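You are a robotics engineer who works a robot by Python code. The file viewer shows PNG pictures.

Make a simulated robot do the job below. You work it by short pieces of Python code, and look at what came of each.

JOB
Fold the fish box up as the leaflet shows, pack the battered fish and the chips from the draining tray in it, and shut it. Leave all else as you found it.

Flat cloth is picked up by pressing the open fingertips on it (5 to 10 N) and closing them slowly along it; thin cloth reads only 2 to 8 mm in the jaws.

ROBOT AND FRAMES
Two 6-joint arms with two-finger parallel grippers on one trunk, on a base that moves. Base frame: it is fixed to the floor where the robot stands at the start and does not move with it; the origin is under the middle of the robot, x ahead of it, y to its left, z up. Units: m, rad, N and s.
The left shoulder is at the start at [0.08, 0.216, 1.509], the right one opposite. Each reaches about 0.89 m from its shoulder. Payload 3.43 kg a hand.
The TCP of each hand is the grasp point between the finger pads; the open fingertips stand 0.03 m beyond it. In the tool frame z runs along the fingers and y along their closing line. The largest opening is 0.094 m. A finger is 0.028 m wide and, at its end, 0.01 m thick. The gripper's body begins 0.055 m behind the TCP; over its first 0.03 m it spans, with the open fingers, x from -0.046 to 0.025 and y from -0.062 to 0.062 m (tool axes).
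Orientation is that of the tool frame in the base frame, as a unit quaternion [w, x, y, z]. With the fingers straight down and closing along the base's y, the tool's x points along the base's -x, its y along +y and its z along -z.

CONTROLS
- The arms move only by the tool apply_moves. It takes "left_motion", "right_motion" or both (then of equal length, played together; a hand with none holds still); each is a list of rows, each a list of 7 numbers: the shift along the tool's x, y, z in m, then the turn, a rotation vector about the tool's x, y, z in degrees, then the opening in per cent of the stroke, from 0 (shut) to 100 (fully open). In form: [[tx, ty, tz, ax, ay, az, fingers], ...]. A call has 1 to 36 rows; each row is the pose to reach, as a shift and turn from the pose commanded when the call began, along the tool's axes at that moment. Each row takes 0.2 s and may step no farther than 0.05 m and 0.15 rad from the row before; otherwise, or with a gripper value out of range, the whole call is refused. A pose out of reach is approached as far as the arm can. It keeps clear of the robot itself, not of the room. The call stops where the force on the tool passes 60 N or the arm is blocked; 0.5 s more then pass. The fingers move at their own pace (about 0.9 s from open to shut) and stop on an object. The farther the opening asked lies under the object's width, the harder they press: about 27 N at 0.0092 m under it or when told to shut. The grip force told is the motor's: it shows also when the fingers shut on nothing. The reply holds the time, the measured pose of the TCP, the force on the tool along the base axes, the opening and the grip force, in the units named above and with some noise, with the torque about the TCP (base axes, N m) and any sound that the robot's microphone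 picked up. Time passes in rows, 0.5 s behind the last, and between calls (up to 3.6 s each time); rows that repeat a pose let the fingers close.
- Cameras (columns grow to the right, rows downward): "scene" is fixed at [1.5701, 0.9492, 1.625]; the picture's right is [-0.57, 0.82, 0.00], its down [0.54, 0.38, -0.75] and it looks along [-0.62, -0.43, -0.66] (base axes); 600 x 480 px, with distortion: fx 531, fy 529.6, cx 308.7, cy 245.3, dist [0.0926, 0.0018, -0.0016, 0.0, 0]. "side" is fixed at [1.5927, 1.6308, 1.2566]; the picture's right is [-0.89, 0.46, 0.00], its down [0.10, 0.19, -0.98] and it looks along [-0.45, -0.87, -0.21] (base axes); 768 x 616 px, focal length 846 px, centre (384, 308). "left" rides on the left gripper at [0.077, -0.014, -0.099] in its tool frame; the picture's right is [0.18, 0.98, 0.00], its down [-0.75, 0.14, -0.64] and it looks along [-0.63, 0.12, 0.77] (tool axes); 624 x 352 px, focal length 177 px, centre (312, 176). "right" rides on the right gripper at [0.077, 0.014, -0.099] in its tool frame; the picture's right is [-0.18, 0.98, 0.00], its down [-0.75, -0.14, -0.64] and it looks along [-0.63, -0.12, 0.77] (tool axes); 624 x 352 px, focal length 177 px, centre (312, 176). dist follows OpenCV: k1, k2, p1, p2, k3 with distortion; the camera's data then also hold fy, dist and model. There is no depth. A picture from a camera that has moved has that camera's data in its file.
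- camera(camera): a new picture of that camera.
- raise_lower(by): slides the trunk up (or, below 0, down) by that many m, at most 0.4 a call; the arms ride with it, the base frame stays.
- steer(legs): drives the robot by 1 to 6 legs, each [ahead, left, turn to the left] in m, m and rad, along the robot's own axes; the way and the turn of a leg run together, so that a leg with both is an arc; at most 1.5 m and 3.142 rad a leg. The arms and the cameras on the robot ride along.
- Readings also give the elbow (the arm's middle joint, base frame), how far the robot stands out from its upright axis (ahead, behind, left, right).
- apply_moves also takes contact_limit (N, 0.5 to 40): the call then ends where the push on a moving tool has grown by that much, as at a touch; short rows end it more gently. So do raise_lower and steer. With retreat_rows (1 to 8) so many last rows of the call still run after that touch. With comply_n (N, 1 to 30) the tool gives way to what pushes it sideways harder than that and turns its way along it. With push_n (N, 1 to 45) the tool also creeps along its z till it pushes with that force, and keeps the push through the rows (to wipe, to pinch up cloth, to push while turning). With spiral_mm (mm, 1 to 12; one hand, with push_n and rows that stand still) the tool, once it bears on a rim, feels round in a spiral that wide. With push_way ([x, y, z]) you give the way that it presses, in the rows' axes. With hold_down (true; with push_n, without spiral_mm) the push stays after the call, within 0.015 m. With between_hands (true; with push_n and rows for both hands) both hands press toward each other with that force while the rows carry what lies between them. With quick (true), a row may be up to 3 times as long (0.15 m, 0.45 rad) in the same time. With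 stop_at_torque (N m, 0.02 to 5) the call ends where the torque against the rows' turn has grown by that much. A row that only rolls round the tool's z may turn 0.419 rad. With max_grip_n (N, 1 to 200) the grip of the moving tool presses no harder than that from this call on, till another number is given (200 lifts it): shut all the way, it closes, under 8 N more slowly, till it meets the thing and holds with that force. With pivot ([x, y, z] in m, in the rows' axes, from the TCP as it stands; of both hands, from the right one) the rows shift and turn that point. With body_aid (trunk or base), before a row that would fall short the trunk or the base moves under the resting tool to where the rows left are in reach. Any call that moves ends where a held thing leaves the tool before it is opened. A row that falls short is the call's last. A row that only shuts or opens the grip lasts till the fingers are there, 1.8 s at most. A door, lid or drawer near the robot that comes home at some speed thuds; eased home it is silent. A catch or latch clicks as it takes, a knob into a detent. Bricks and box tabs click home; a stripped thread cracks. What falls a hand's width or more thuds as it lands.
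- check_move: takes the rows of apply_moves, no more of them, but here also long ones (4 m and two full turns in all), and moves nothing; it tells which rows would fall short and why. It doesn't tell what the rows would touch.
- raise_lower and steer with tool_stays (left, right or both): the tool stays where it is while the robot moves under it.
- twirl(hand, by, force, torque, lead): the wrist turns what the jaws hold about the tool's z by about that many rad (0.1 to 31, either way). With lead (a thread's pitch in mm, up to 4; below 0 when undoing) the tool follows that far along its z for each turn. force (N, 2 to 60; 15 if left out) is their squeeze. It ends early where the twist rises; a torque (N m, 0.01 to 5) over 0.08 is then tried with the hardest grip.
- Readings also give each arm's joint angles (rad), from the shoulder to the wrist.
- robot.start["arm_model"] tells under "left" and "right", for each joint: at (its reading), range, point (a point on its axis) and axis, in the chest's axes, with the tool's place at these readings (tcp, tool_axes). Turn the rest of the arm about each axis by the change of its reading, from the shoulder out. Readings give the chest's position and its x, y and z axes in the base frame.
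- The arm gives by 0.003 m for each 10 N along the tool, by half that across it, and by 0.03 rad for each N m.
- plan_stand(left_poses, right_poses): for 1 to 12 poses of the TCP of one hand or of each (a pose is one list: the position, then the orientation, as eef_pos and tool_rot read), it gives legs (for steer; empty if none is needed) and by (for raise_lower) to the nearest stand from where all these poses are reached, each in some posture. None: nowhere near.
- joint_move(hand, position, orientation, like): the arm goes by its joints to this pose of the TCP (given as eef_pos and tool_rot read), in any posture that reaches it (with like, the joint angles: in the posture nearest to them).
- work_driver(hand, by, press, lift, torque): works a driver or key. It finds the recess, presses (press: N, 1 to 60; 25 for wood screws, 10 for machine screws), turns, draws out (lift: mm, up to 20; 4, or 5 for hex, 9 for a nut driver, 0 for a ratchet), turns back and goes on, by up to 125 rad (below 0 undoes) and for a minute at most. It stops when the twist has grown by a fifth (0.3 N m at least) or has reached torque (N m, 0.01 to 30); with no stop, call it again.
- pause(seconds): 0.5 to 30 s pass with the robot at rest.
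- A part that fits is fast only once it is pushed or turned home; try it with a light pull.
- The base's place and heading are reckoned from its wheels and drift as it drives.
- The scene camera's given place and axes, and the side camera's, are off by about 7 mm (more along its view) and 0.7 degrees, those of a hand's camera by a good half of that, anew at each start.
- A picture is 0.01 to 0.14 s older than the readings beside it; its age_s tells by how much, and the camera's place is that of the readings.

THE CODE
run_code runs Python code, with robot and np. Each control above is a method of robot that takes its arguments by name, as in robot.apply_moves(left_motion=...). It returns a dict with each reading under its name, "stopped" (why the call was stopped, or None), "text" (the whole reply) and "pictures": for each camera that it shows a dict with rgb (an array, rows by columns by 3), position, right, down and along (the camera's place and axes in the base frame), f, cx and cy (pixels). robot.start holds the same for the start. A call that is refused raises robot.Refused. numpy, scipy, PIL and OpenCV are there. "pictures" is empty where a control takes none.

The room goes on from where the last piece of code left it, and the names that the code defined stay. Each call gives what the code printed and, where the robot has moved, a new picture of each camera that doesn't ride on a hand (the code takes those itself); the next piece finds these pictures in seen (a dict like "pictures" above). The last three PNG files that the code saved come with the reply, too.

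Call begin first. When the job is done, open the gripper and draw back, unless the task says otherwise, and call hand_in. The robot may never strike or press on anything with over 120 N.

Request:
begin()

```text
The code runs in /workdir/runs/start0.
clock: 0.0
left_eef_pos: [0.4158, 0.3478, 1.0368]
left_tool_rot: [0.0, 0.0, 1.0, 0.0]
left_force: [-0.6, -0.6, 0.6]
left_ft_torque: [0.02, 0.03, -0.01]
left_width: 0.0939
left_finger_force: 0.0
left_joint angles: [0.377, 0.051, 0.0, 1.934, 0.0, -1.986, -0.377]
left_elbow: [0.1322, 0.2347, 1.147]
right_eef_pos: [0.4613, -0.0038, 1.0476]
right_tool_rot: [0.0, 0.0, 1.0, 0.0]
right_force: [0.0, 0.2, 0.7]
right_ft_torque: [0.01, -0.01, -0.01]
right_width: 0.0938
right_finger_force: 0.0
right_joint angles: [-0.508, 0.255, 0.0, 1.698, 0.0, -1.953, 0.508]
right_elbow: [0.1917, -0.1537, 1.1654]
trunk travel left (down, up): [-0.84, 0.0]
robot x, y, heading: [-0.001, -0.0008, -0.0]
stands out: [0.513, 0.332, 0.41, 0.311]
chest position: [0.0006, -0.0003, 1.5089]
chest axes: [[1.0, 0.0, -0.0002], [0.0, 1.0, -0.0001], [0.0002, 0.0001, 1.0]]
at 0 s; pictures: scene, side
```

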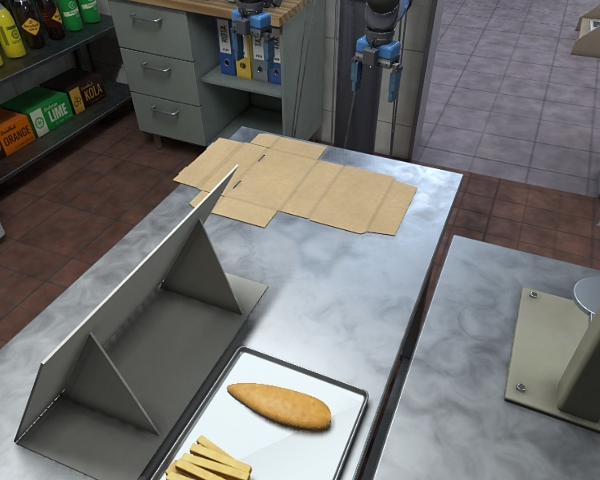

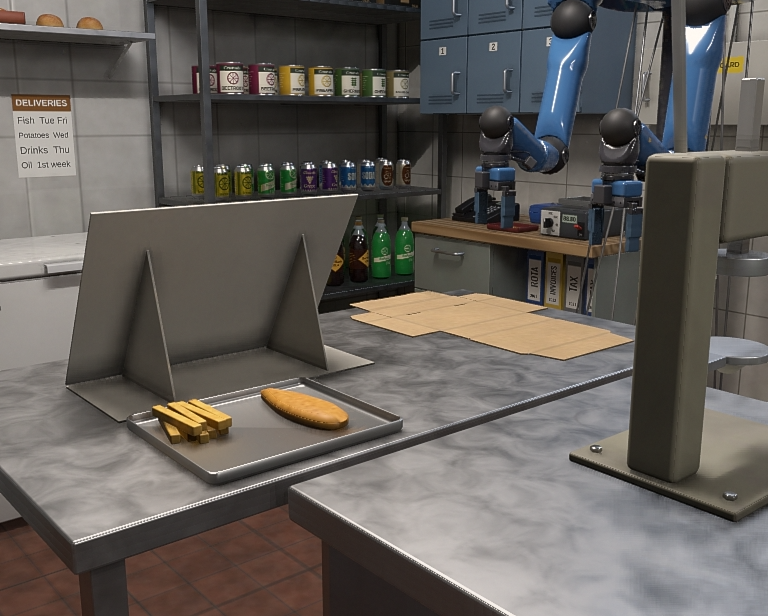

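```python
from PIL import Image
print(robot.start.keys())
print(robot.start["arm_model"])
for c in ["left","right"]:
    r=robot.camera(camera=c)
    print(r.keys())
    p=r["pictures"][c]
    print({k:v for k,v in p.items() if k!='rgb'})
    Image.fromarray(p["rgb"]).resize((1248,704),Image.LANCZOS).save(f"{c}.png")
print(r["text"])
```

```text
dict_keys(['stopped', 'text', 'clock', 'left_eef_pos', 'left_tool_rot', 'left_force', 'left_ft_torque', 'left_width', 'left_finger_force', 'left_joint angles', 'left_elbow', 'right_eef_pos', 'right_tool_rot', 'right_force', 'right_ft_torque', 'right_width', 'right_finger_force', 'right_joint angles', 'right_elbow', 'trunk travel left (down, up)', 'robot x, y, heading', 'stands out', 'chest position', 'chest axes', 'pictures', 'arm_model'])
{'left': {'at': [0.37647, 0.05131, 0.0, 1.93435, 0.0, -1.98584, -0.37647], 'range': [[-1.8675, 1.8675], [-1.15192, 2.16421], [0.0, 0.0], [0.03491, 2.56563], [-2.86234, 2.86234], [-2.00713, 2.00713], [-3.00197, 3.00197]], 'point': [[0.0797, 0.2155, 0.1021], [0.0797, 0.2155, 0.0002], [0.0849, 0.2176, -0.1083], [0.1315, 0.236, -0.3598], [0.2318, 0.2757, -0.3527], [0.4156, 0.3483, -0.2656], [0.4156, 0.3483, -0.3356]], 'axis': [[-0.0002, -0.0001, 1.0], [0.3677, -0.9299, 0.0], [0.0, 0.0, 0.0], [0.3677, -0.9299, 0.0], [-0.8509, -0.3365, -0.4034], [0.3677, -0.9299, 0.0], [-0.0002, -0.0001, 1.0]], 'slides': [False, False, False, False, False, False, False], 'tcp': [0.4156, 0.3484, -0.4706], 'tool_axes': [[-1.0, 0.0, -0.0002], [0.0, 1.0, 0.0001], [0.0002, 0.0001, -1.0]]}, 'right': {'at': [-0.50737, 0.25482, 0.0, 1.69873, 0.0, -1.95372, 0.50737], 'range': [[-1.8675, 1.8675], [-1.15192, 2.16421], [0.0, 0.0], [0.03491, 2.56563], [-2.86234, 2.86234], [-2.00713, 2.00713], [-3.00197, 3.00197]], 'point': [[0.0797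, -0.2157, 0.1021], [0.0797, -0.2157, 0.0002], [0.1037, -0.2024, -0.105], [0.1909, -0.1539, -0.3412], [0.2854, -0.1014, -0.3375], [0.4605, -0.0041, -0.2568], [0.4605, -0.0041, -0.3268]], 'axis': [[0.0002, 0.0001, -1.0], [0.4859, -0.874, 0.0], [0.0, 0.0, 0.0], [0.4859, -0.874, 0.0], [0.8107, 0.4507, 0.3737], [0.4858, -0.8741, 0.0001], [0.0002, 0.0, -1.0]], 'slides': [False, False, False, False, False, False, False], 'tcp': [0.4605, -0.0041, -0.4618], 'tool_axes': [[-1.0, 0.0001, -0.0002], [0.0001, 1.0, 0.0], [0.0002, 0.0, -1.0]]}}
dict_keys(['stopped', 'text', 'taken', 'pictures'])
{'position': array([0.3392, 0.3332, 1.1373]), 'right': array([-1.831e-01,  9.831e-01, -7.000e-04]), 'down': array([0.7533, 0.1408, 0.6424]), 'along': array([ 0.6316,  0.1172, -0.7663]), 'f': 177.1, 'cx': 312.0, 'cy': 176.0, 'age_s': 0.049}
dict_keys(['stopped', 'text', 'taken', 'pictures'])
{'position': array([0.3833, 0.0115, 1.1447]), 'right': array([0.1861, 0.9826, 0.0013]), 'down': array([ 0.7536, -0.1435,  0.6415]), 'along': array([ 0.6305, -0.1184, -0.7672]), 'f': 177.1, 'cx': 312.0, 'cy': 176.0, 'age_s': 0.03}
taken
at 0 s; pictures: left.png, right.png
```

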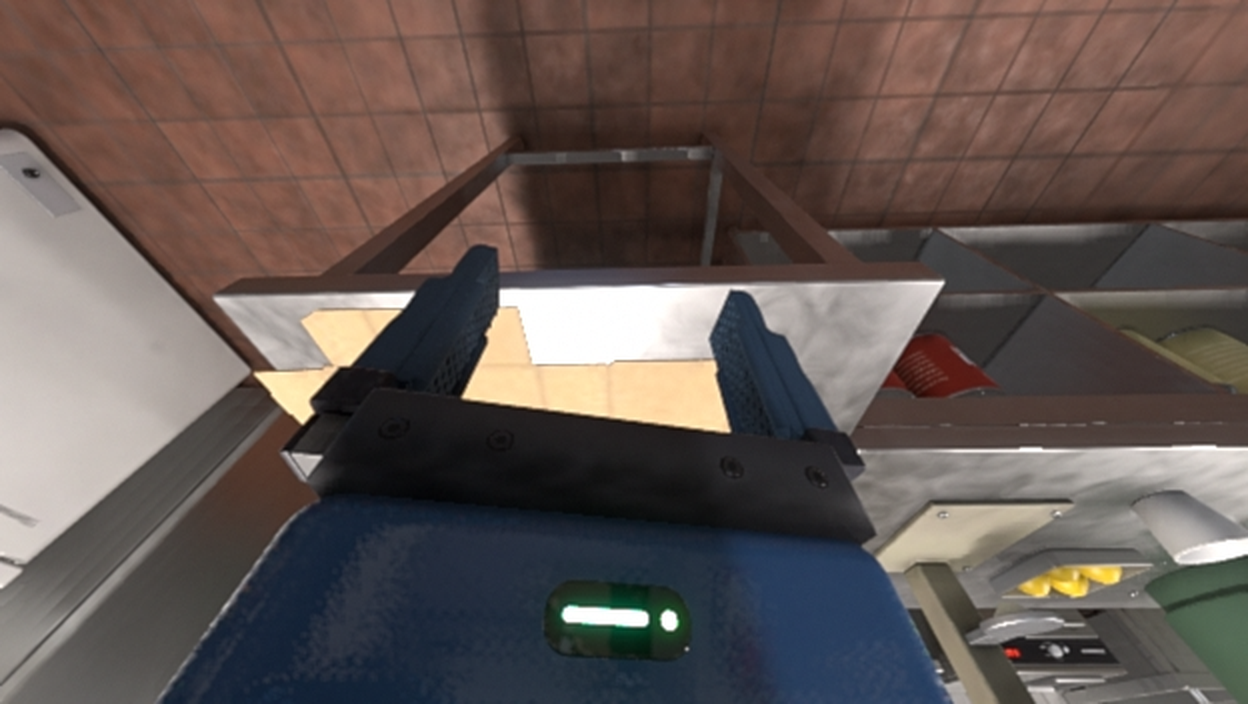

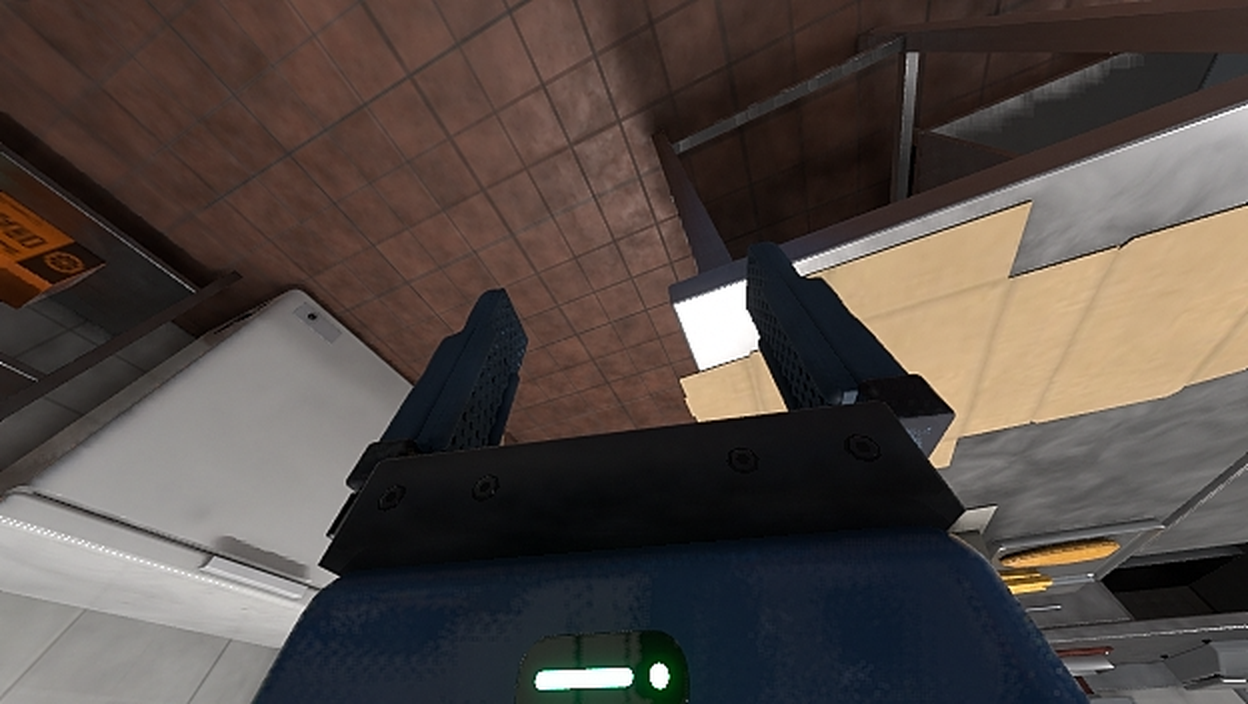

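```python
import cv2
from scipy.spatial.transform import Rotation as Rot, Slerp
from PIL import ImageDraw
np.set_printoptions(precision=4,suppress=True,linewidth=160)
def ray(p,u,v):
    if 'dist' in p and p['dist'] is not None:
        K=np.array([[p.get('fx',p['f']),0,p['cx']],[0,p.get('fy',p['f']),p['cy']],[0,0,1.]])
        x,y=cv2.undistortPoints(np.array([[[u,v]]],float),K,np.array(p['dist'],float))[0,0]
    else:
        x=(u-p['cx'])/p['f']; y=(v-p['cy'])/p['f']
    d=np.array(p['along'])+x*np.array(p['right'])+y*np.array(p['down'])
    return np.array(p['position'],float),d/np.linalg.norm(d)
def onz(p,u,v,z):
    o,d=ray(p,u,v); return o+d*(z-o[2])/d[2]
def proj(p,P):
    P=np.atleast_2d(np.array(P,float))-np.array(p['position'])
    x=P@np.array(p['right']);y=P@np.array(p['down']);z=P@np.array(p['along'])
    x=x/z;y=y/z
    if 'dist' in p and p['dist'] is not None:
        k1,k2,p1,p2,k3=p['dist']; r2=x*x+y*y; s=1+k1*r2+k2*r2**2+k3*r2**3
        x,y=x*s+2*p1*x*y+p2*(r2+2*x*x), y*s+p1*(r2+2*y*y)+2*p2*x*y
    return np.stack([p['f']*x+p['cx'],p.get('fy',p['f'])*y+p['cy']],-1)
def tri(*obs):
    A=np.zeros((3,3));b=np.zeros(3);R=[]
    for p,u,v in obs:
        o,d=ray(p,u,v);M=np.eye(3)-np.outer(d,d);A+=M;b+=M@o;R.append((o,M))
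    X=np.linalg.solve(A,b)
    return X,[round(float(np.linalg.norm(M@(X-o))),4) for o,M in R]
def crop(p,box,s,name,grid=None):
    im=Image.fromarray(p['rgb']).crop(box)
    im=im.resize((int(im.width*s),int(im.height*s)),Image.BICUBIC)
    if grid:
        d=ImageDraw.Draw(im)
        for u in range((box[0]//grid+1)*grid,box[2],grid):
            x=(u+0.5-box[0])*s; d.line([(x,0),(x,8)],fill=(255,255,0)); d.text((x+2,8),str(u),fill=(255,255,0))
        for v in range((box[1]//grid+1)*grid,box[3],grid):
            y=(v+0.5-box[1])*s; d.line([(0,y),(8,y)],fill=(255,255,0)); d.text((10,y-4),str(v),fill=(255,255,0))
    im.save(name)
S0=robot.start['pictures']
print({k:v for k,v in S0['scene'].items() if k!='rgb'})
print({k:v for k,v in S0['side'].items() if k!='rgb'})
crop(S0['scene'],(160,110,480,270),4,'a.png',20)
crop(S0['side'],(330,270,660,380),4,'b.png',20)
sc,sd=S0['scene'],S0['side']
print(tri((sc,394,235),(sd,563,359)))
print(tri((sc,417,188),(sd,632,340)))
print(tri((sc,173,180),(sd,350,305)))
print(tri((sc,268,286),(sd,374,363)))
print(tri((sc,237,166),(sd,357,195)))
print(tri((sc,42,365),(sd,91,212)))
print(tri((sc,15,441),(sd,66,384)))
```

```text
{'position': array([1.5701, 0.9492, 1.625 ]), 'right': array([-0.5725,  0.8199,  0.    ]), 'down': array([ 0.5392,  0.3765, -0.7533]), 'along': array([-0.6177, -0.4313, -0.6577]), 'f': 531.0, 'cx': 308.7, 'cy': 245.3, 'fy': 529.6, 'dist': array([ 0.0926,  0.0018, -0.0016,  0.    ,  0.    ]), 'model': 'radial', 'age_s': 0.026}
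{'position': array([1.5927, 1.6308, 1.2566]), 'right': array([-0.8876,  0.4607,  0.    ]), 'down': array([ 0.0985,  0.1897, -0.9769]), 'along': array([-0.45  , -0.867 , -0.2138]), 'f': 846.2, 'cx': 384.0, 'cy': 308.0, 'age_s': 0.048}
(array([0.733 , 0.5946, 0.882 ]), [0.0039, 0.0039])
(array([0.5483, 0.5567, 0.8837]), [0.0025, 0.0025])
(array([0.8539, 0.0434, 0.8782]), [0.0042, 0.0042])
(array([1.0096, 0.4641, 0.8789]), [0.0045, 0.0045])
(array([1.0162, 0.4204, 1.1434]), [0.004, 0.004])
(array([1.4358, 0.5134, 1.1459]), [0.0071, 0.0071])
(array([1.4665, 0.3608, 0.882 ]), [0.0073, 0.0073])
at 0 s; pictures: a.png, b.png
```

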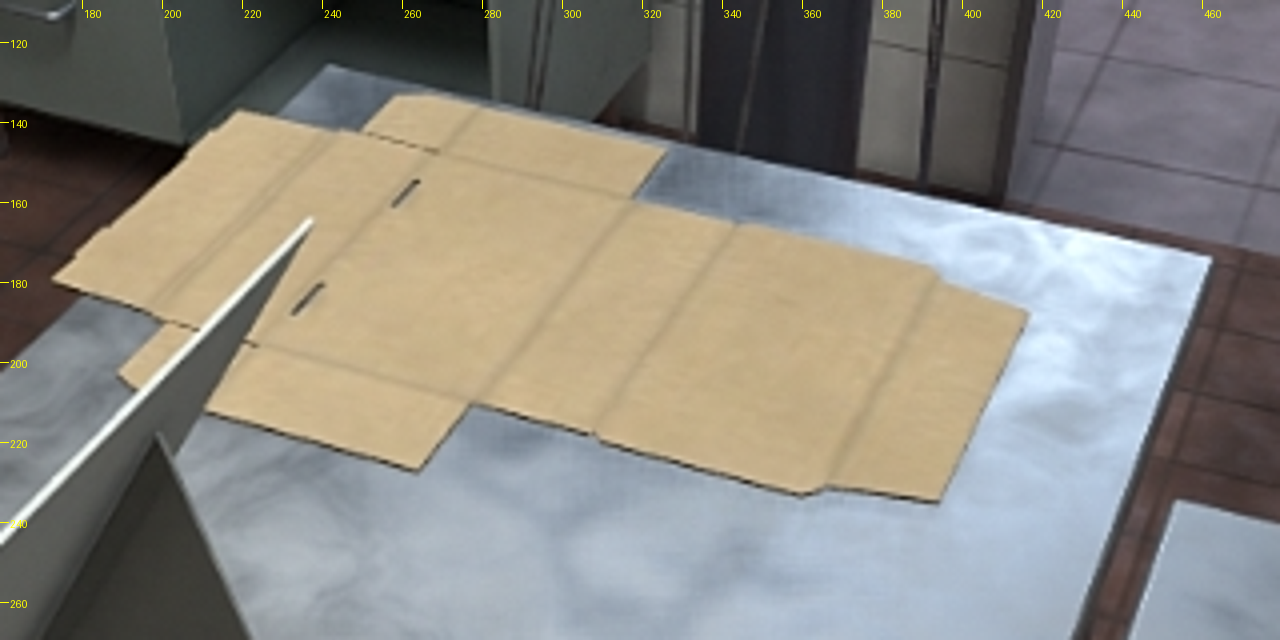

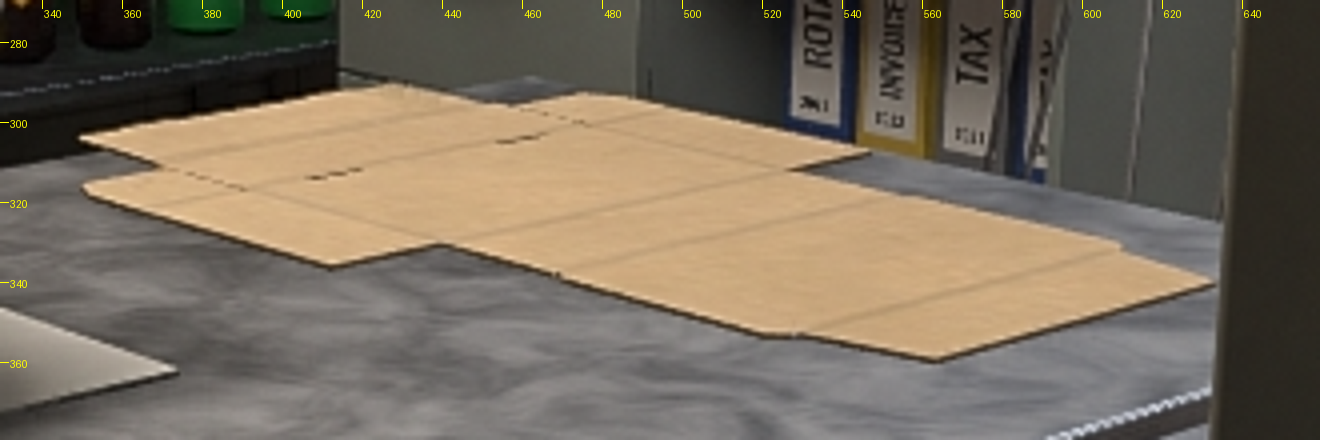

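```python
def ortho(p,xr,yr,z,res,name=None,grid=0.05):
    # image: up = +x, left = +y
    xs=np.arange(xr[1],xr[0],-res); ys=np.arange(yr[1],yr[0],-res)
    X,Y=np.meshgrid(xs,ys,indexing='ij')
    P=np.stack([X,Y,np.full_like(X,z)],-1).reshape(-1,3)
    uv=proj(p,P)
    dep=(P-np.array(p['position']))@np.array(p['along'])
    uv[dep<0.01]=-10
    uv=uv.reshape(X.shape+(2,)).astype(np.float32)
    im=Image.fromarray(cv2.remap(p['rgb'],uv[...,0],uv[...,1],cv2.INTER_CUBIC))
    d=ImageDraw.Draw(im)
    if grid:
        for x in np.arange(np.ceil(xr[0]/grid)*grid,xr[1],grid):
            r=(xr[1]-x)/res; d.line([(0,r),(10,r)],fill=(255,255,0)); d.text((12,r-5),f"{x:.2f}",fill=(255,255,0))
            for y in np.arange(np.ceil(yr[0]/grid)*grid,yr[1],grid):
                c=(yr[1]-y)/res; d.line([(c-2,r),(c+2,r)],fill=(255,0,0)); d.line([(c,r-2),(c,r+2)],fill=(255,0,0))
        for y in np.arange(np.ceil(yr[0]/grid)*grid,yr[1],grid):
            c=(yr[1]-y)/res; d.line([(c,0),(c,10)],fill=(255,255,0)); d.text((c-10,12),f"{y:.2f}",fill=(255,255,0))
    if name: im.save(name)
    return im
ortho(sc,(0.3,1.6),(-0.2,1.1),0.88,0.00125,'a.png',0.1)
```

```text
at 0 s; pictures: a.png
```

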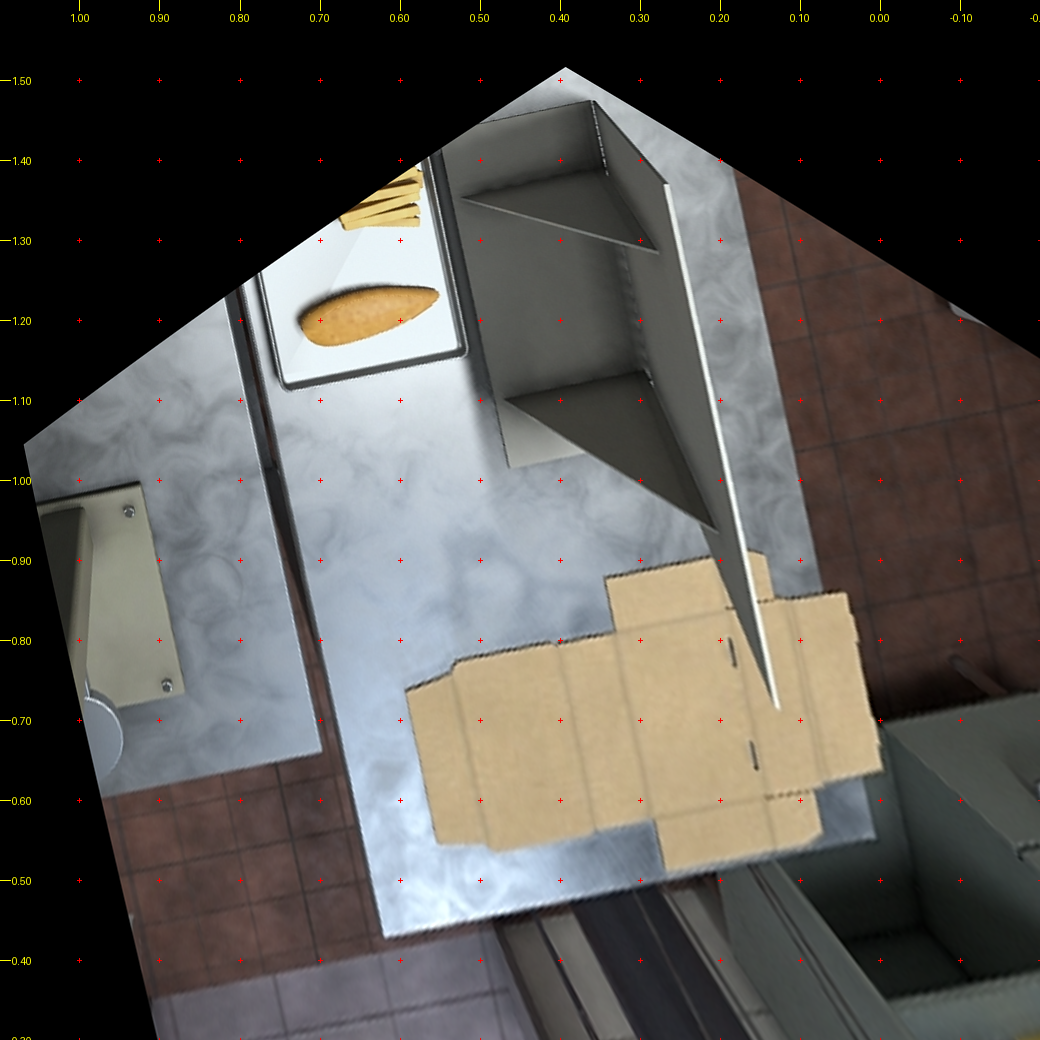

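```python
pr=robot.camera(camera='right')['pictures']['right']
ortho(sc,(-1.2,1.6),(-2.0,0.8),0.0,0.004,'a.png',0.2)
ortho(pr,(-0.4,2.4),(-2.0,0.8),0.0,0.004,'b.png',0.2)
def q2R(q): return Rot.from_quat([q[1],q[2],q[3],q[0]]).as_matrix()
def R2q(R):
    x,y,z,w=Rot.from_matrix(R).as_quat(); return [float(w),float(x),float(y),float(z)]
ST={'last':robot.start}
def upd(r):
    if 'left_eef_pos' in r or 'right_eef_pos' in r:
        d=dict(ST['last']); d.update(r); ST['last']=d
    return r
def pose(h):
    r=ST['last']; return np.array(r[h+'_eef_pos'],float),q2R(r[h+'_tool_rot'])
def frame(z,y=None,x=None):
    z=np.array(z,float); z/=np.linalg.norm(z)
    if y is not None:
        y=np.array(y,float); y=y-z*(y@z); y/=np.linalg.norm(y); x=np.cross(y,z)
    else:
        x=np.array(x,float); x=x-z*(x@z); x/=np.linalg.norm(x); y=np.cross(z,x)
    return np.stack([x,y,z],1)
r=robot.pause(seconds=0.5); print(r['text'])
```

```text
clock: 0.5
left_eef_pos: [0.4157, 0.3478, 1.0368]
left_tool_rot: [0.0, 0.0, 1.0, 0.0]
left_force: [0.1, -0.6, 0.1]
left_mean force: [-0.53, -0.2, 0.12]
left_ft_torque: [-0.03, -0.01, 0.02]
left_width: 0.0939
left_finger_force: 0.0
left_joint angles: [0.377, 0.051, 0.0, 1.934, 0.0, -1.986, -0.377]
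left_elbow: [0.1322, 0.2347, 1.147]
right_eef_pos: [0.4613, -0.0038, 1.0476]
right_tool_rot: [0.0, 0.0, 1.0, 0.0]
right_force: [0.3, 0.2, 1.4]
right_mean force: [-0.04, 0.16, 0.21]
right_ft_torque: [-0.07, -0.01, -0.01]
right_width: 0.0938
right_finger_force: 0.1
right_joint angles: [-0.508, 0.255, 0.0, 1.698, 0.0, -1.953, 0.508]
right_elbow: [0.1917, -0.1537, 1.1654]
trunk travel left (down, up): [-0.84, 0.0]
robot x, y, heading: [-0.001, -0.0008, -0.0]
stands out: [0.513, 0.332, 0.41, 0.311]
chest position: [0.0006, -0.0003, 1.5089]
chest axes: [[1.0, 0.0, -0.0002], [0.0, 1.0, -0.0001], [0.0002, 0.0001, 1.0]]
at 1 s; pictures: scene, side, a.png, b.png
```

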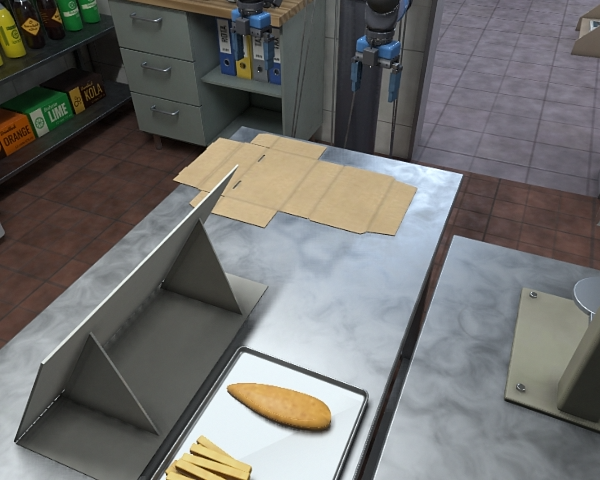

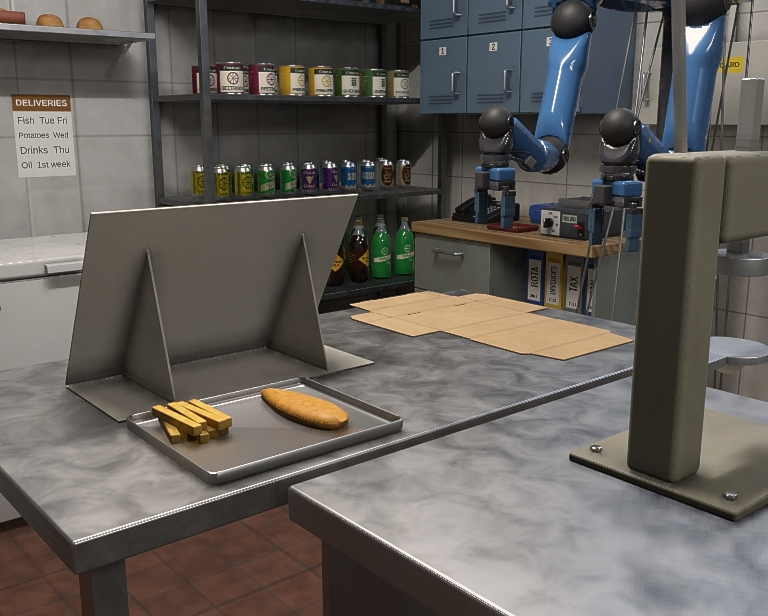

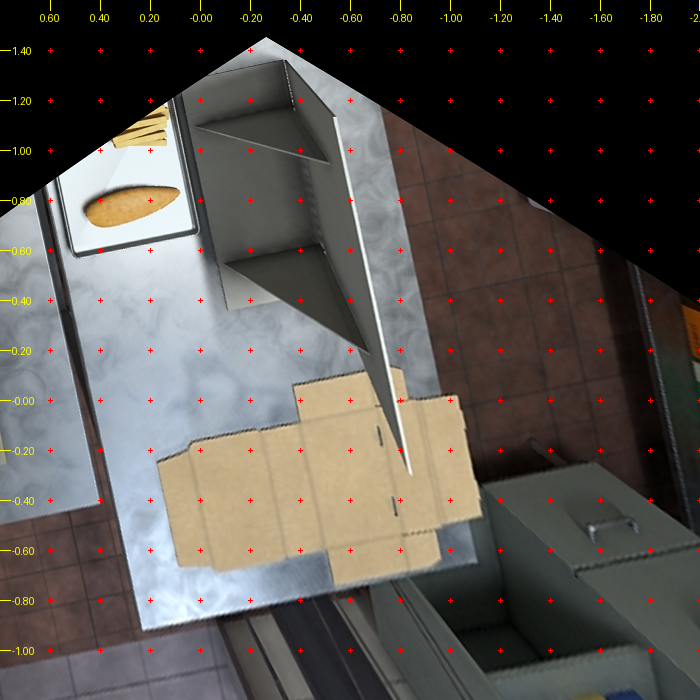

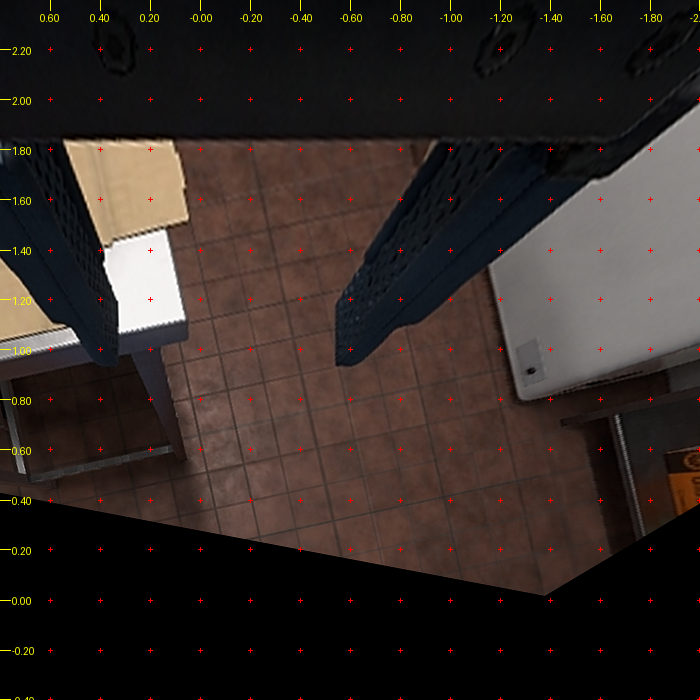

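```python
GR={'left':100.,'right':100.}
CMD={'left':None,'right':None}   # commanded pose, when known
def cpose(h):
    return CMD[h] if CMD[h] is not None else pose(h)
def interp(p0,R0,p1,R1,n):
    rv=Rot.from_matrix(R0.T@R1).as_rotvec()
    return [(p0+(p1-p0)*k/n, R0@Rot.from_rotvec(rv*k/n).as_matrix()) for k in range(1,n+1)]
def nsteps(p0,R0,p1,R1,ds,da):
    a=np.linalg.norm(Rot.from_matrix(R0.T@R1).as_rotvec())
    return max(1,int(np.ceil(np.linalg.norm(p1-p0)/ds-1e-6)),int(np.ceil(a/da-1e-6)))
def path(h,wps,ds=0.035,da=0.12):
    p,R=cpose(h); g=GR[h]; out=[]
    for w in wps:
        p1=p if w[0] is None else np.array(w[0],float); R1=R if (len(w)<2 or w[1] is None) else w[1]
        if len(w)>2 and w[2] is not None: g=w[2]
        n=nsteps(p,R,p1,R1,ds,da)
        out+=[(a,b,g) for a,b in interp(p,R,p1,R1,n)]
        p,R=p1,R1
    return out
def rows(h,pth):
    p0,R0=cpose(h)
    return [[*map(float,R0.T@(p-p0)),*map(float,np.degrees(Rot.from_matrix(R0.T@R).as_rotvec())),float(g)] for p,R,g in pth]
def brief(r,hs=('left','right')):
    s=f"t={r.get('clock')} stopped={r.get('stopped')}"
    for h in hs:
        if h+'_eef_pos' in r:
            R=q2R(r[h+'_tool_rot'])
            s+=f"\n {h}: p={np.array(r[h+'_eef_pos'])} z={R[:,2].round(3)} y={R[:,1].round(3)} F={r.get(h+'_mean force',r[h+'_force'])} w={r[h+'_width']} gf={r[h+'_finger_force']}"
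    known=('clock','left_','right_','trunk travel','robot x','stands out','chest ')
    ex=[l for l in r['text'].split('\n') if not l.startswith(known)]
    if ex: s+="\n "+" | ".join(ex)
    print(s)
def play(L=None,R=None,quiet=False,**kw):
    P={h:p for h,p in (('left',L),('right',R)) if p}
    n=max(len(p) for p in P.values())
    for h in P: P[h]=P[h]+[P[h][-1]]*(n-len(P[h]))
    for i in range(0,n,36):
        args={h+'_motion':rows(h,p[i:i+36]) for h,p in P.items()}
        r=upd(robot.apply_moves(**args,**kw))
        bad=False
        for h,p in P.items():
            e=p[i:i+36][-1]; GR[h]=e[2]
            pm,Rm=pose(h)
            dev=np.linalg.norm(pm-e[0]); da=np.linalg.norm(Rot.from_matrix(Rm.T@e[1]).as_rotvec())
            if r['stopped'] or dev>0.012 or da>0.08 or 'push_n' in kw or 'comply_n' in kw:
                CMD[h]=None
                if not r['stopped'] and not('push_n' in kw or 'comply_n' in kw): print('OFF',h,dev,da); bad=True
            else: CMD[h]=(e[0],e[1])
        if r['stopped'] or bad: break
    if not quiet or r['stopped']: brief(r,tuple(P))
    return r
def go(h,*wps,ds=0.035,da=0.12,**kw):
    pth=path(h,wps,ds,da)
    return play(**{('L' if h=='left' else 'R'):pth},**kw)
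def chk(h,*wps):
    p,R=cpose(h); pth=[]
    for w in wps:
        p=p if w[0] is None else np.array(w[0],float); R=R if len(w)<2 or w[1] is None else w[1]
        pth.append((p,R,GR[h]))
    r=robot.check_move(**{h+'_motion':rows(h,pth)}); print(r['text']); return r
def snap(c,name=None,s=2,rot=False):
    p=robot.camera(camera=c)['pictures'][c]
    if name:
        im=Image.fromarray(p['rgb']); im=im.resize((int(im.width*s),int(im.height*s)),Image.BICUBIC)
        if rot: im=im.rotate(180)
        im.save(name)
    return p
Rdown=np.diag([-1.,1,-1])
Rl=frame([0.6,-0.3,-0.75],x=[-0.6,0.3,-0.6])
chk('right',([0.5,-0.2,1.25],Rl))
```

```text
every row is in reach
at 1 s; pictures: scene, side
```

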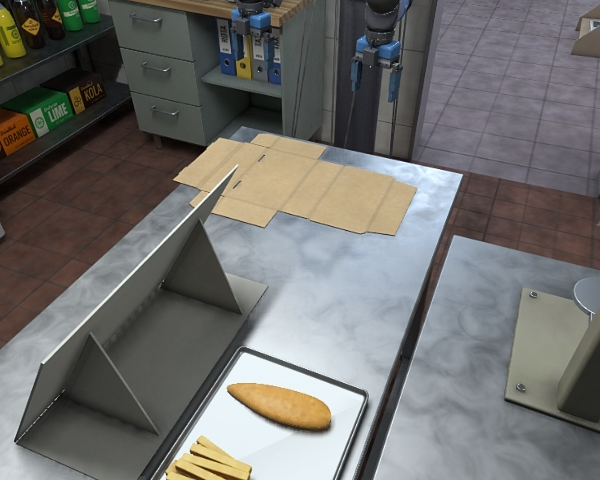

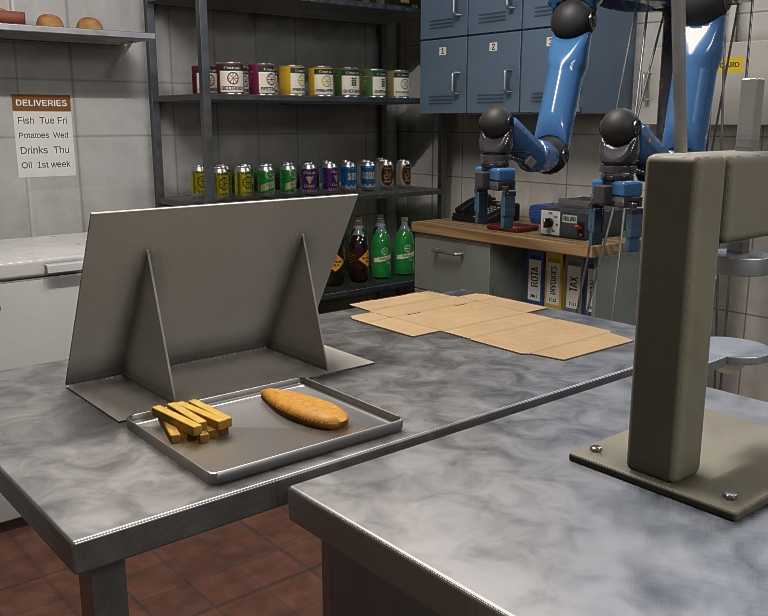

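```python
go('right',([0.5,-0.2,1.25],frame([0.75,-0.05,-0.65],x=[-0.6,0.0,-0.6])))
p1=snap('right','a.png',2,True)
go('right',([0.4,-0.45,1.25],frame([0.2,-0.6,-0.75],x=[-0.2,0.6,-0.6])))
p2=snap('right','b.png',2,True)
ortho(p2,(-1.0,1.8),(-2.0,0.8),0.0,0.004,'c.png',0.2)
```

```text
t=2.9 stopped=None
 right: p=[ 0.499  -0.1999  1.2474] z=[ 0.754 -0.048 -0.655] y=[ 0.034  0.999 -0.035] F=[1.0, -0.9, 0.3] w=0.0938 gf=0.1
 right joints allow a turn about the tool's z of: [2.967, -2.967]
t=5.7 stopped=None
 right: p=[ 0.397  -0.4495  1.25  ] z=[ 0.207 -0.615 -0.761] y=[0.949 0.316 0.003] F=[-0.2, 0.2, -0.9] w=0.0938 gf=0.1
 right joints allow a turn about the tool's z of: [2.443, -3.491]
at 6 s; pictures: scene, side, a.png, b.png, c.png
```

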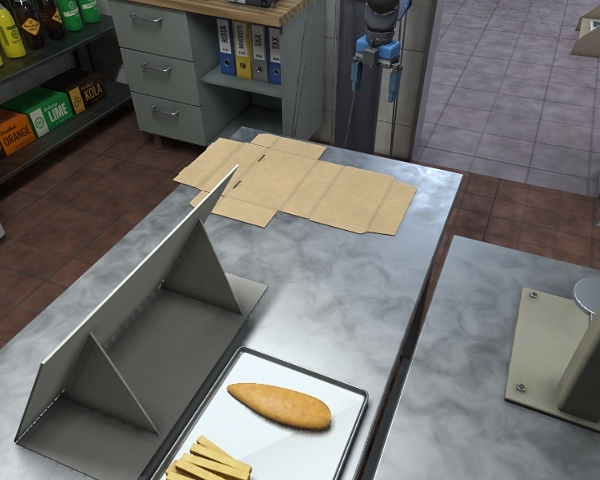

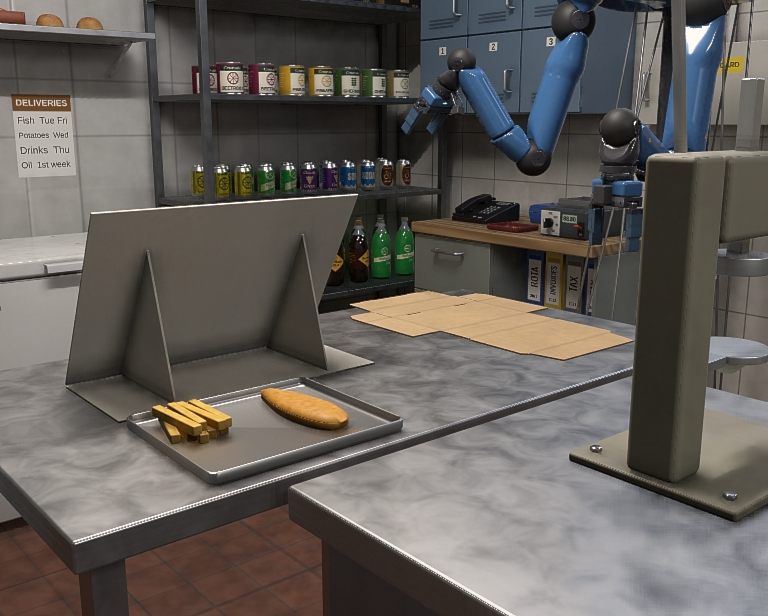

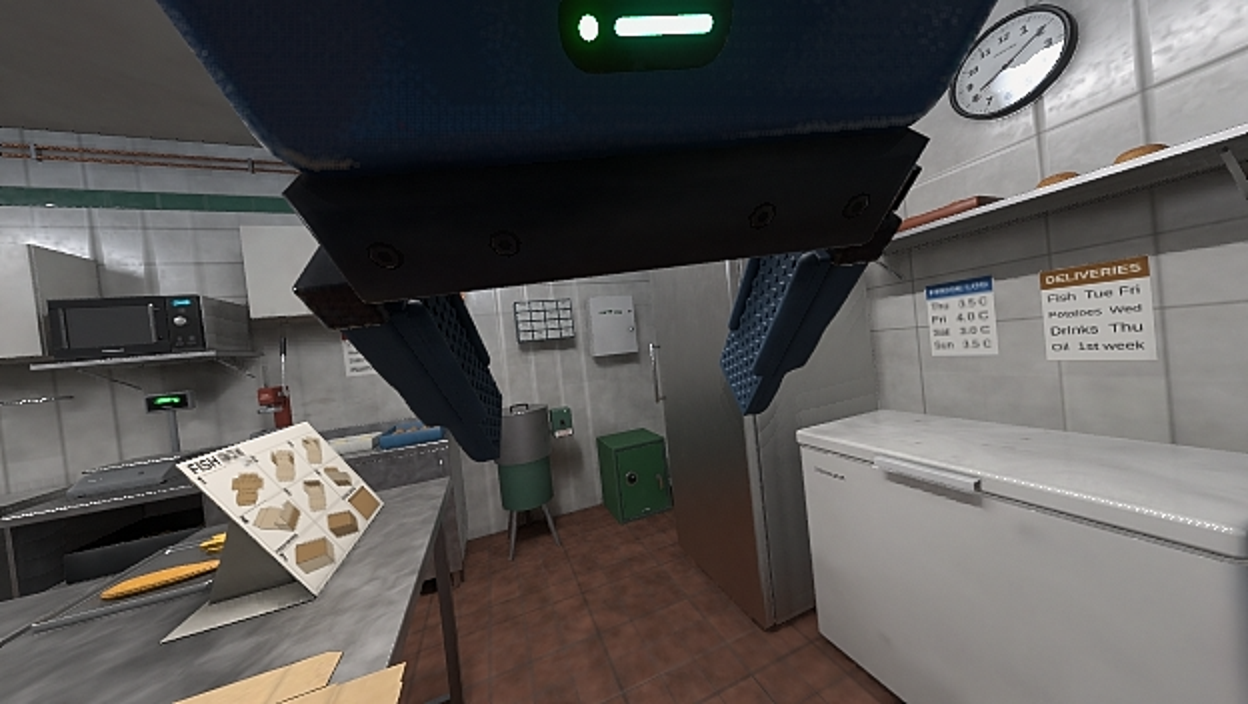

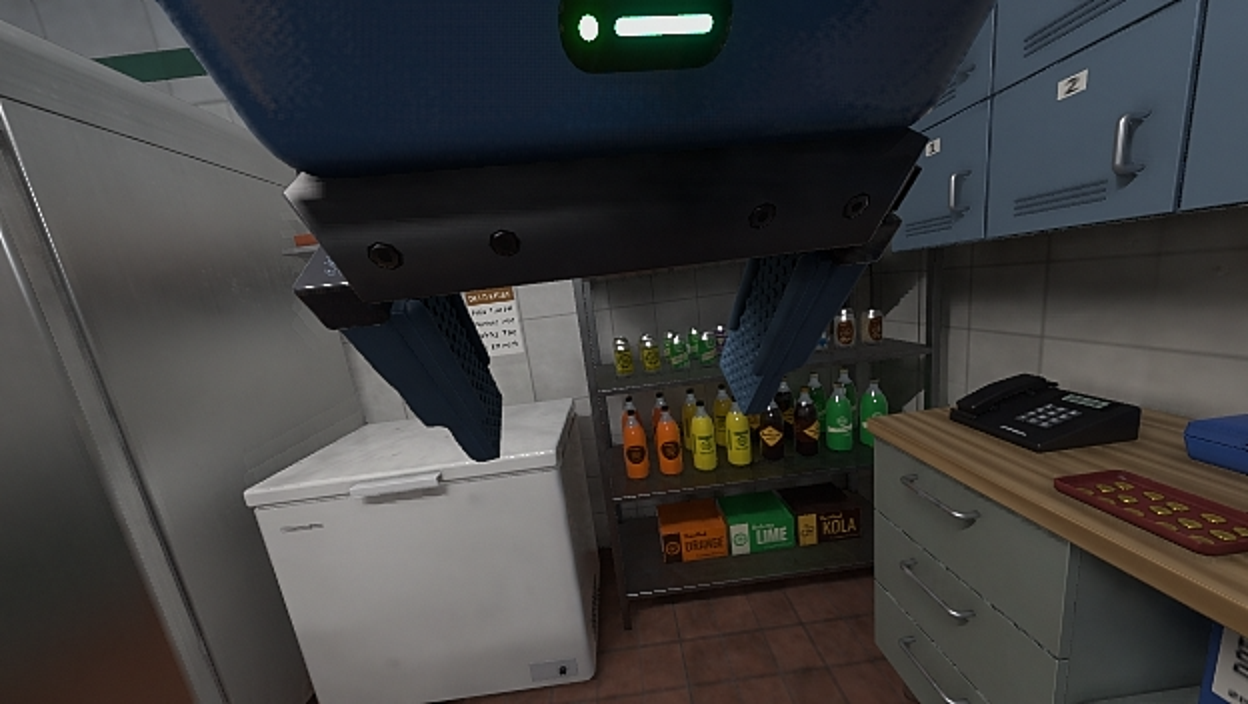

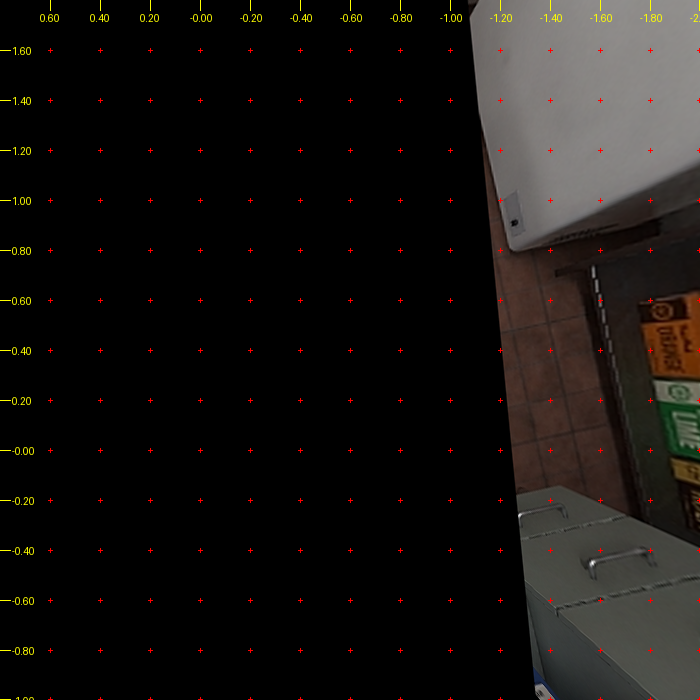

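```python
def ur(x,y,s=2): return 624-x/s-0.5,352-y/s-0.5
print('desk far corner',tri((sd,412,222),(p2,*ur(868,421))))
print('desk near corner',onz(sc,280,17,0.80),onz(sc,280,17,0.85))
print('drawer corner',tri((sc,186,13),(p2,*ur(1072,543))))
print('freezer top corner',tri((p1,*ur(798,432)),(p2,*ur(245,493))))
print('freezer near bottom',onz(p2,*ur(595,678),0.04))
print(ST['last']['text'])
crop(p1,(420,40,545,150),8,'a.png'); Image.open('a.png').rotate(180).save('a.png')
```

```text
desk far corner (array([-0.0318, -1.2538,  0.876 ]), [0.0036, 0.0036])
desk near corner [-0.4143 -0.594   0.8   ] [-0.2941 -0.5004  0.85  ]
drawer corner (array([-0.1384, -0.8909,  0.8308]), [0.0048, 0.0048])
freezer top corner (array([ 1.5529, -0.9725,  0.8658]), [0.0008, 0.0008])
freezer near bottom [ 0.7783 -1.2146  0.04  ]
clock: 5.7
left_eef_pos: [0.4157, 0.3479, 1.0367]
left_tool_rot: [0.0, 0.0, 1.0, 0.0]
left_force: [-0.6, -0.7, 0.9]
left_ft_torque: [-0.02, 0.0, -0.02]
left_width: 0.0939
left_finger_force: 0.0
left_joint angles: [0.377, 0.052, 0.0, 1.934, 0.0, -1.986, -0.377]
left_elbow: [0.1322, 0.2347, 1.147]
right_eef_pos: [0.397, -0.4495, 1.25]
right_tool_rot: [0.281, 0.549, 0.761, -0.201]
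right_force: [-0.2, 0.2, -0.9]
right_ft_torque: [-0.02, 0.06, -0.06]
right_width: 0.0938
right_finger_force: 0.1
right_joint angles: [0.374, 0.161, 0.0, 2.417, -0.579, -2.005, 0.473]
right_elbow: [0.1687, -0.2504, 1.1598]
right joints allow a turn about the tool's z of: [2.443, -3.491]
trunk travel left (down, up): [-0.84, 0.0]
robot x, y, heading: [-0.001, -0.0008, -0.0]
stands out: [0.466, 0.332, 0.411, 0.495]
chest position: [0.0004, -0.0003, 1.5089]
chest axes: [[1.0, 0.0, 0.0], [0.0, 1.0, -0.0001], [0.0, 0.0001, 1.0]]
at 6 s; pictures: a.png
```

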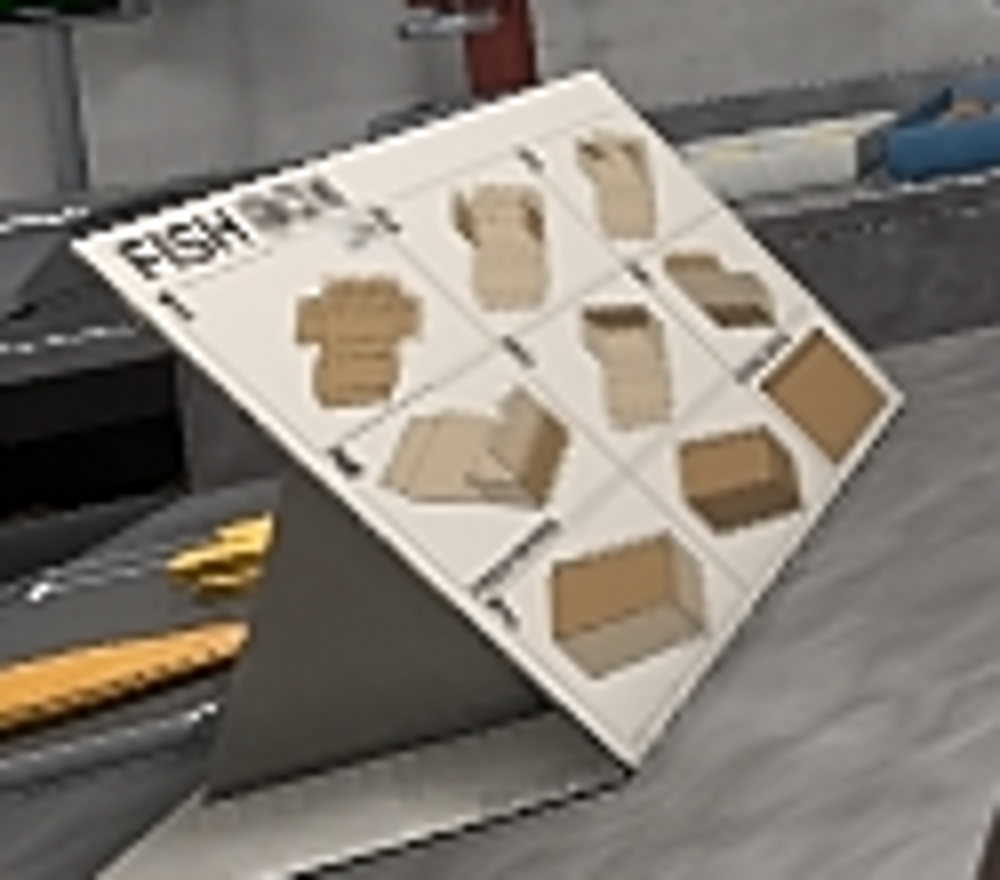

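```python
Rb=frame([-0.45,0.0,-0.9],y=[0.5,0.85,0])
Rb=frame([-0.5,0.25,-0.8],y=[0.5,0.85,0])
chk('right',([0.36,-0.40,1.05],frame([0,0,-1],y=[1,0,0])),([0.36,-0.40,1.05],frame([0,0,-1],y=[0.5,-0.85,0])))
go('right',([0.36,-0.40,1.10],frame([0,0,-1],y=[0.98,-0.2,0])))
p3=snap('right','a.png',2,True)
go('right',([0.36,-0.40,1.10],frame([0,0,-1],y=[0.2,-0.98,0])))
p4=snap('right','b.png',2,True)
ortho(p4,(-1.0,1.0),(-1.4,0.6),0.0,0.003,'c.png',0.2)
```

```text
right hand would fall short: row 1, 2 (row 1: joint 5 at its end (1 is at the shoulder); short by 0.197 m and 0.733 rad; no clear posture reaches the last pose from here; it does with the base 0.0 m ahead and 0.1 to the left; it does with the tool turned by [0.14, -0.227, 0.0] rad about the base axes; with body_aid the robot looks for a place from which the rows are in reach)
OFF right 0.15627184647274114 0.8493959620537416
t=6.2 stopped=None
 right: p=[ 0.3978 -0.4481  1.2438] z=[ 0.198 -0.601 -0.774] y=[0.952 0.307 0.005] F=[0.1, -0.5, -0.4] w=0.0938 gf=0.0
 right hand out of reach, approached as far as the arm can: row 1 (row 1: joint 5 at its end (1 is at the shoulder); short by 0.015 m and 0.087 rad) | right joints allow a turn about the tool's z of: [2.443, -3.491]
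OFF right 0.14902576958365277 1.7244556519054794
t=6.7 stopped=None
 right: p=[ 0.3968 -0.448   1.2362] z=[ 0.181 -0.6   -0.78 ] y=[0.966 0.256 0.028] F=[-1.0, 0.7, -0.2] w=0.0938 gf=0.1
 right hand out of reach, approached as far as the arm can: row 1 (row 1: joint 5 at its end (1 is at the shoulder); short by 0.004 m and 0.07 rad) | right joints allow a turn about the tool's z of: [2.443, -3.491]
at 7 s; pictures: scene, side, a.png, b.png, c.png
```

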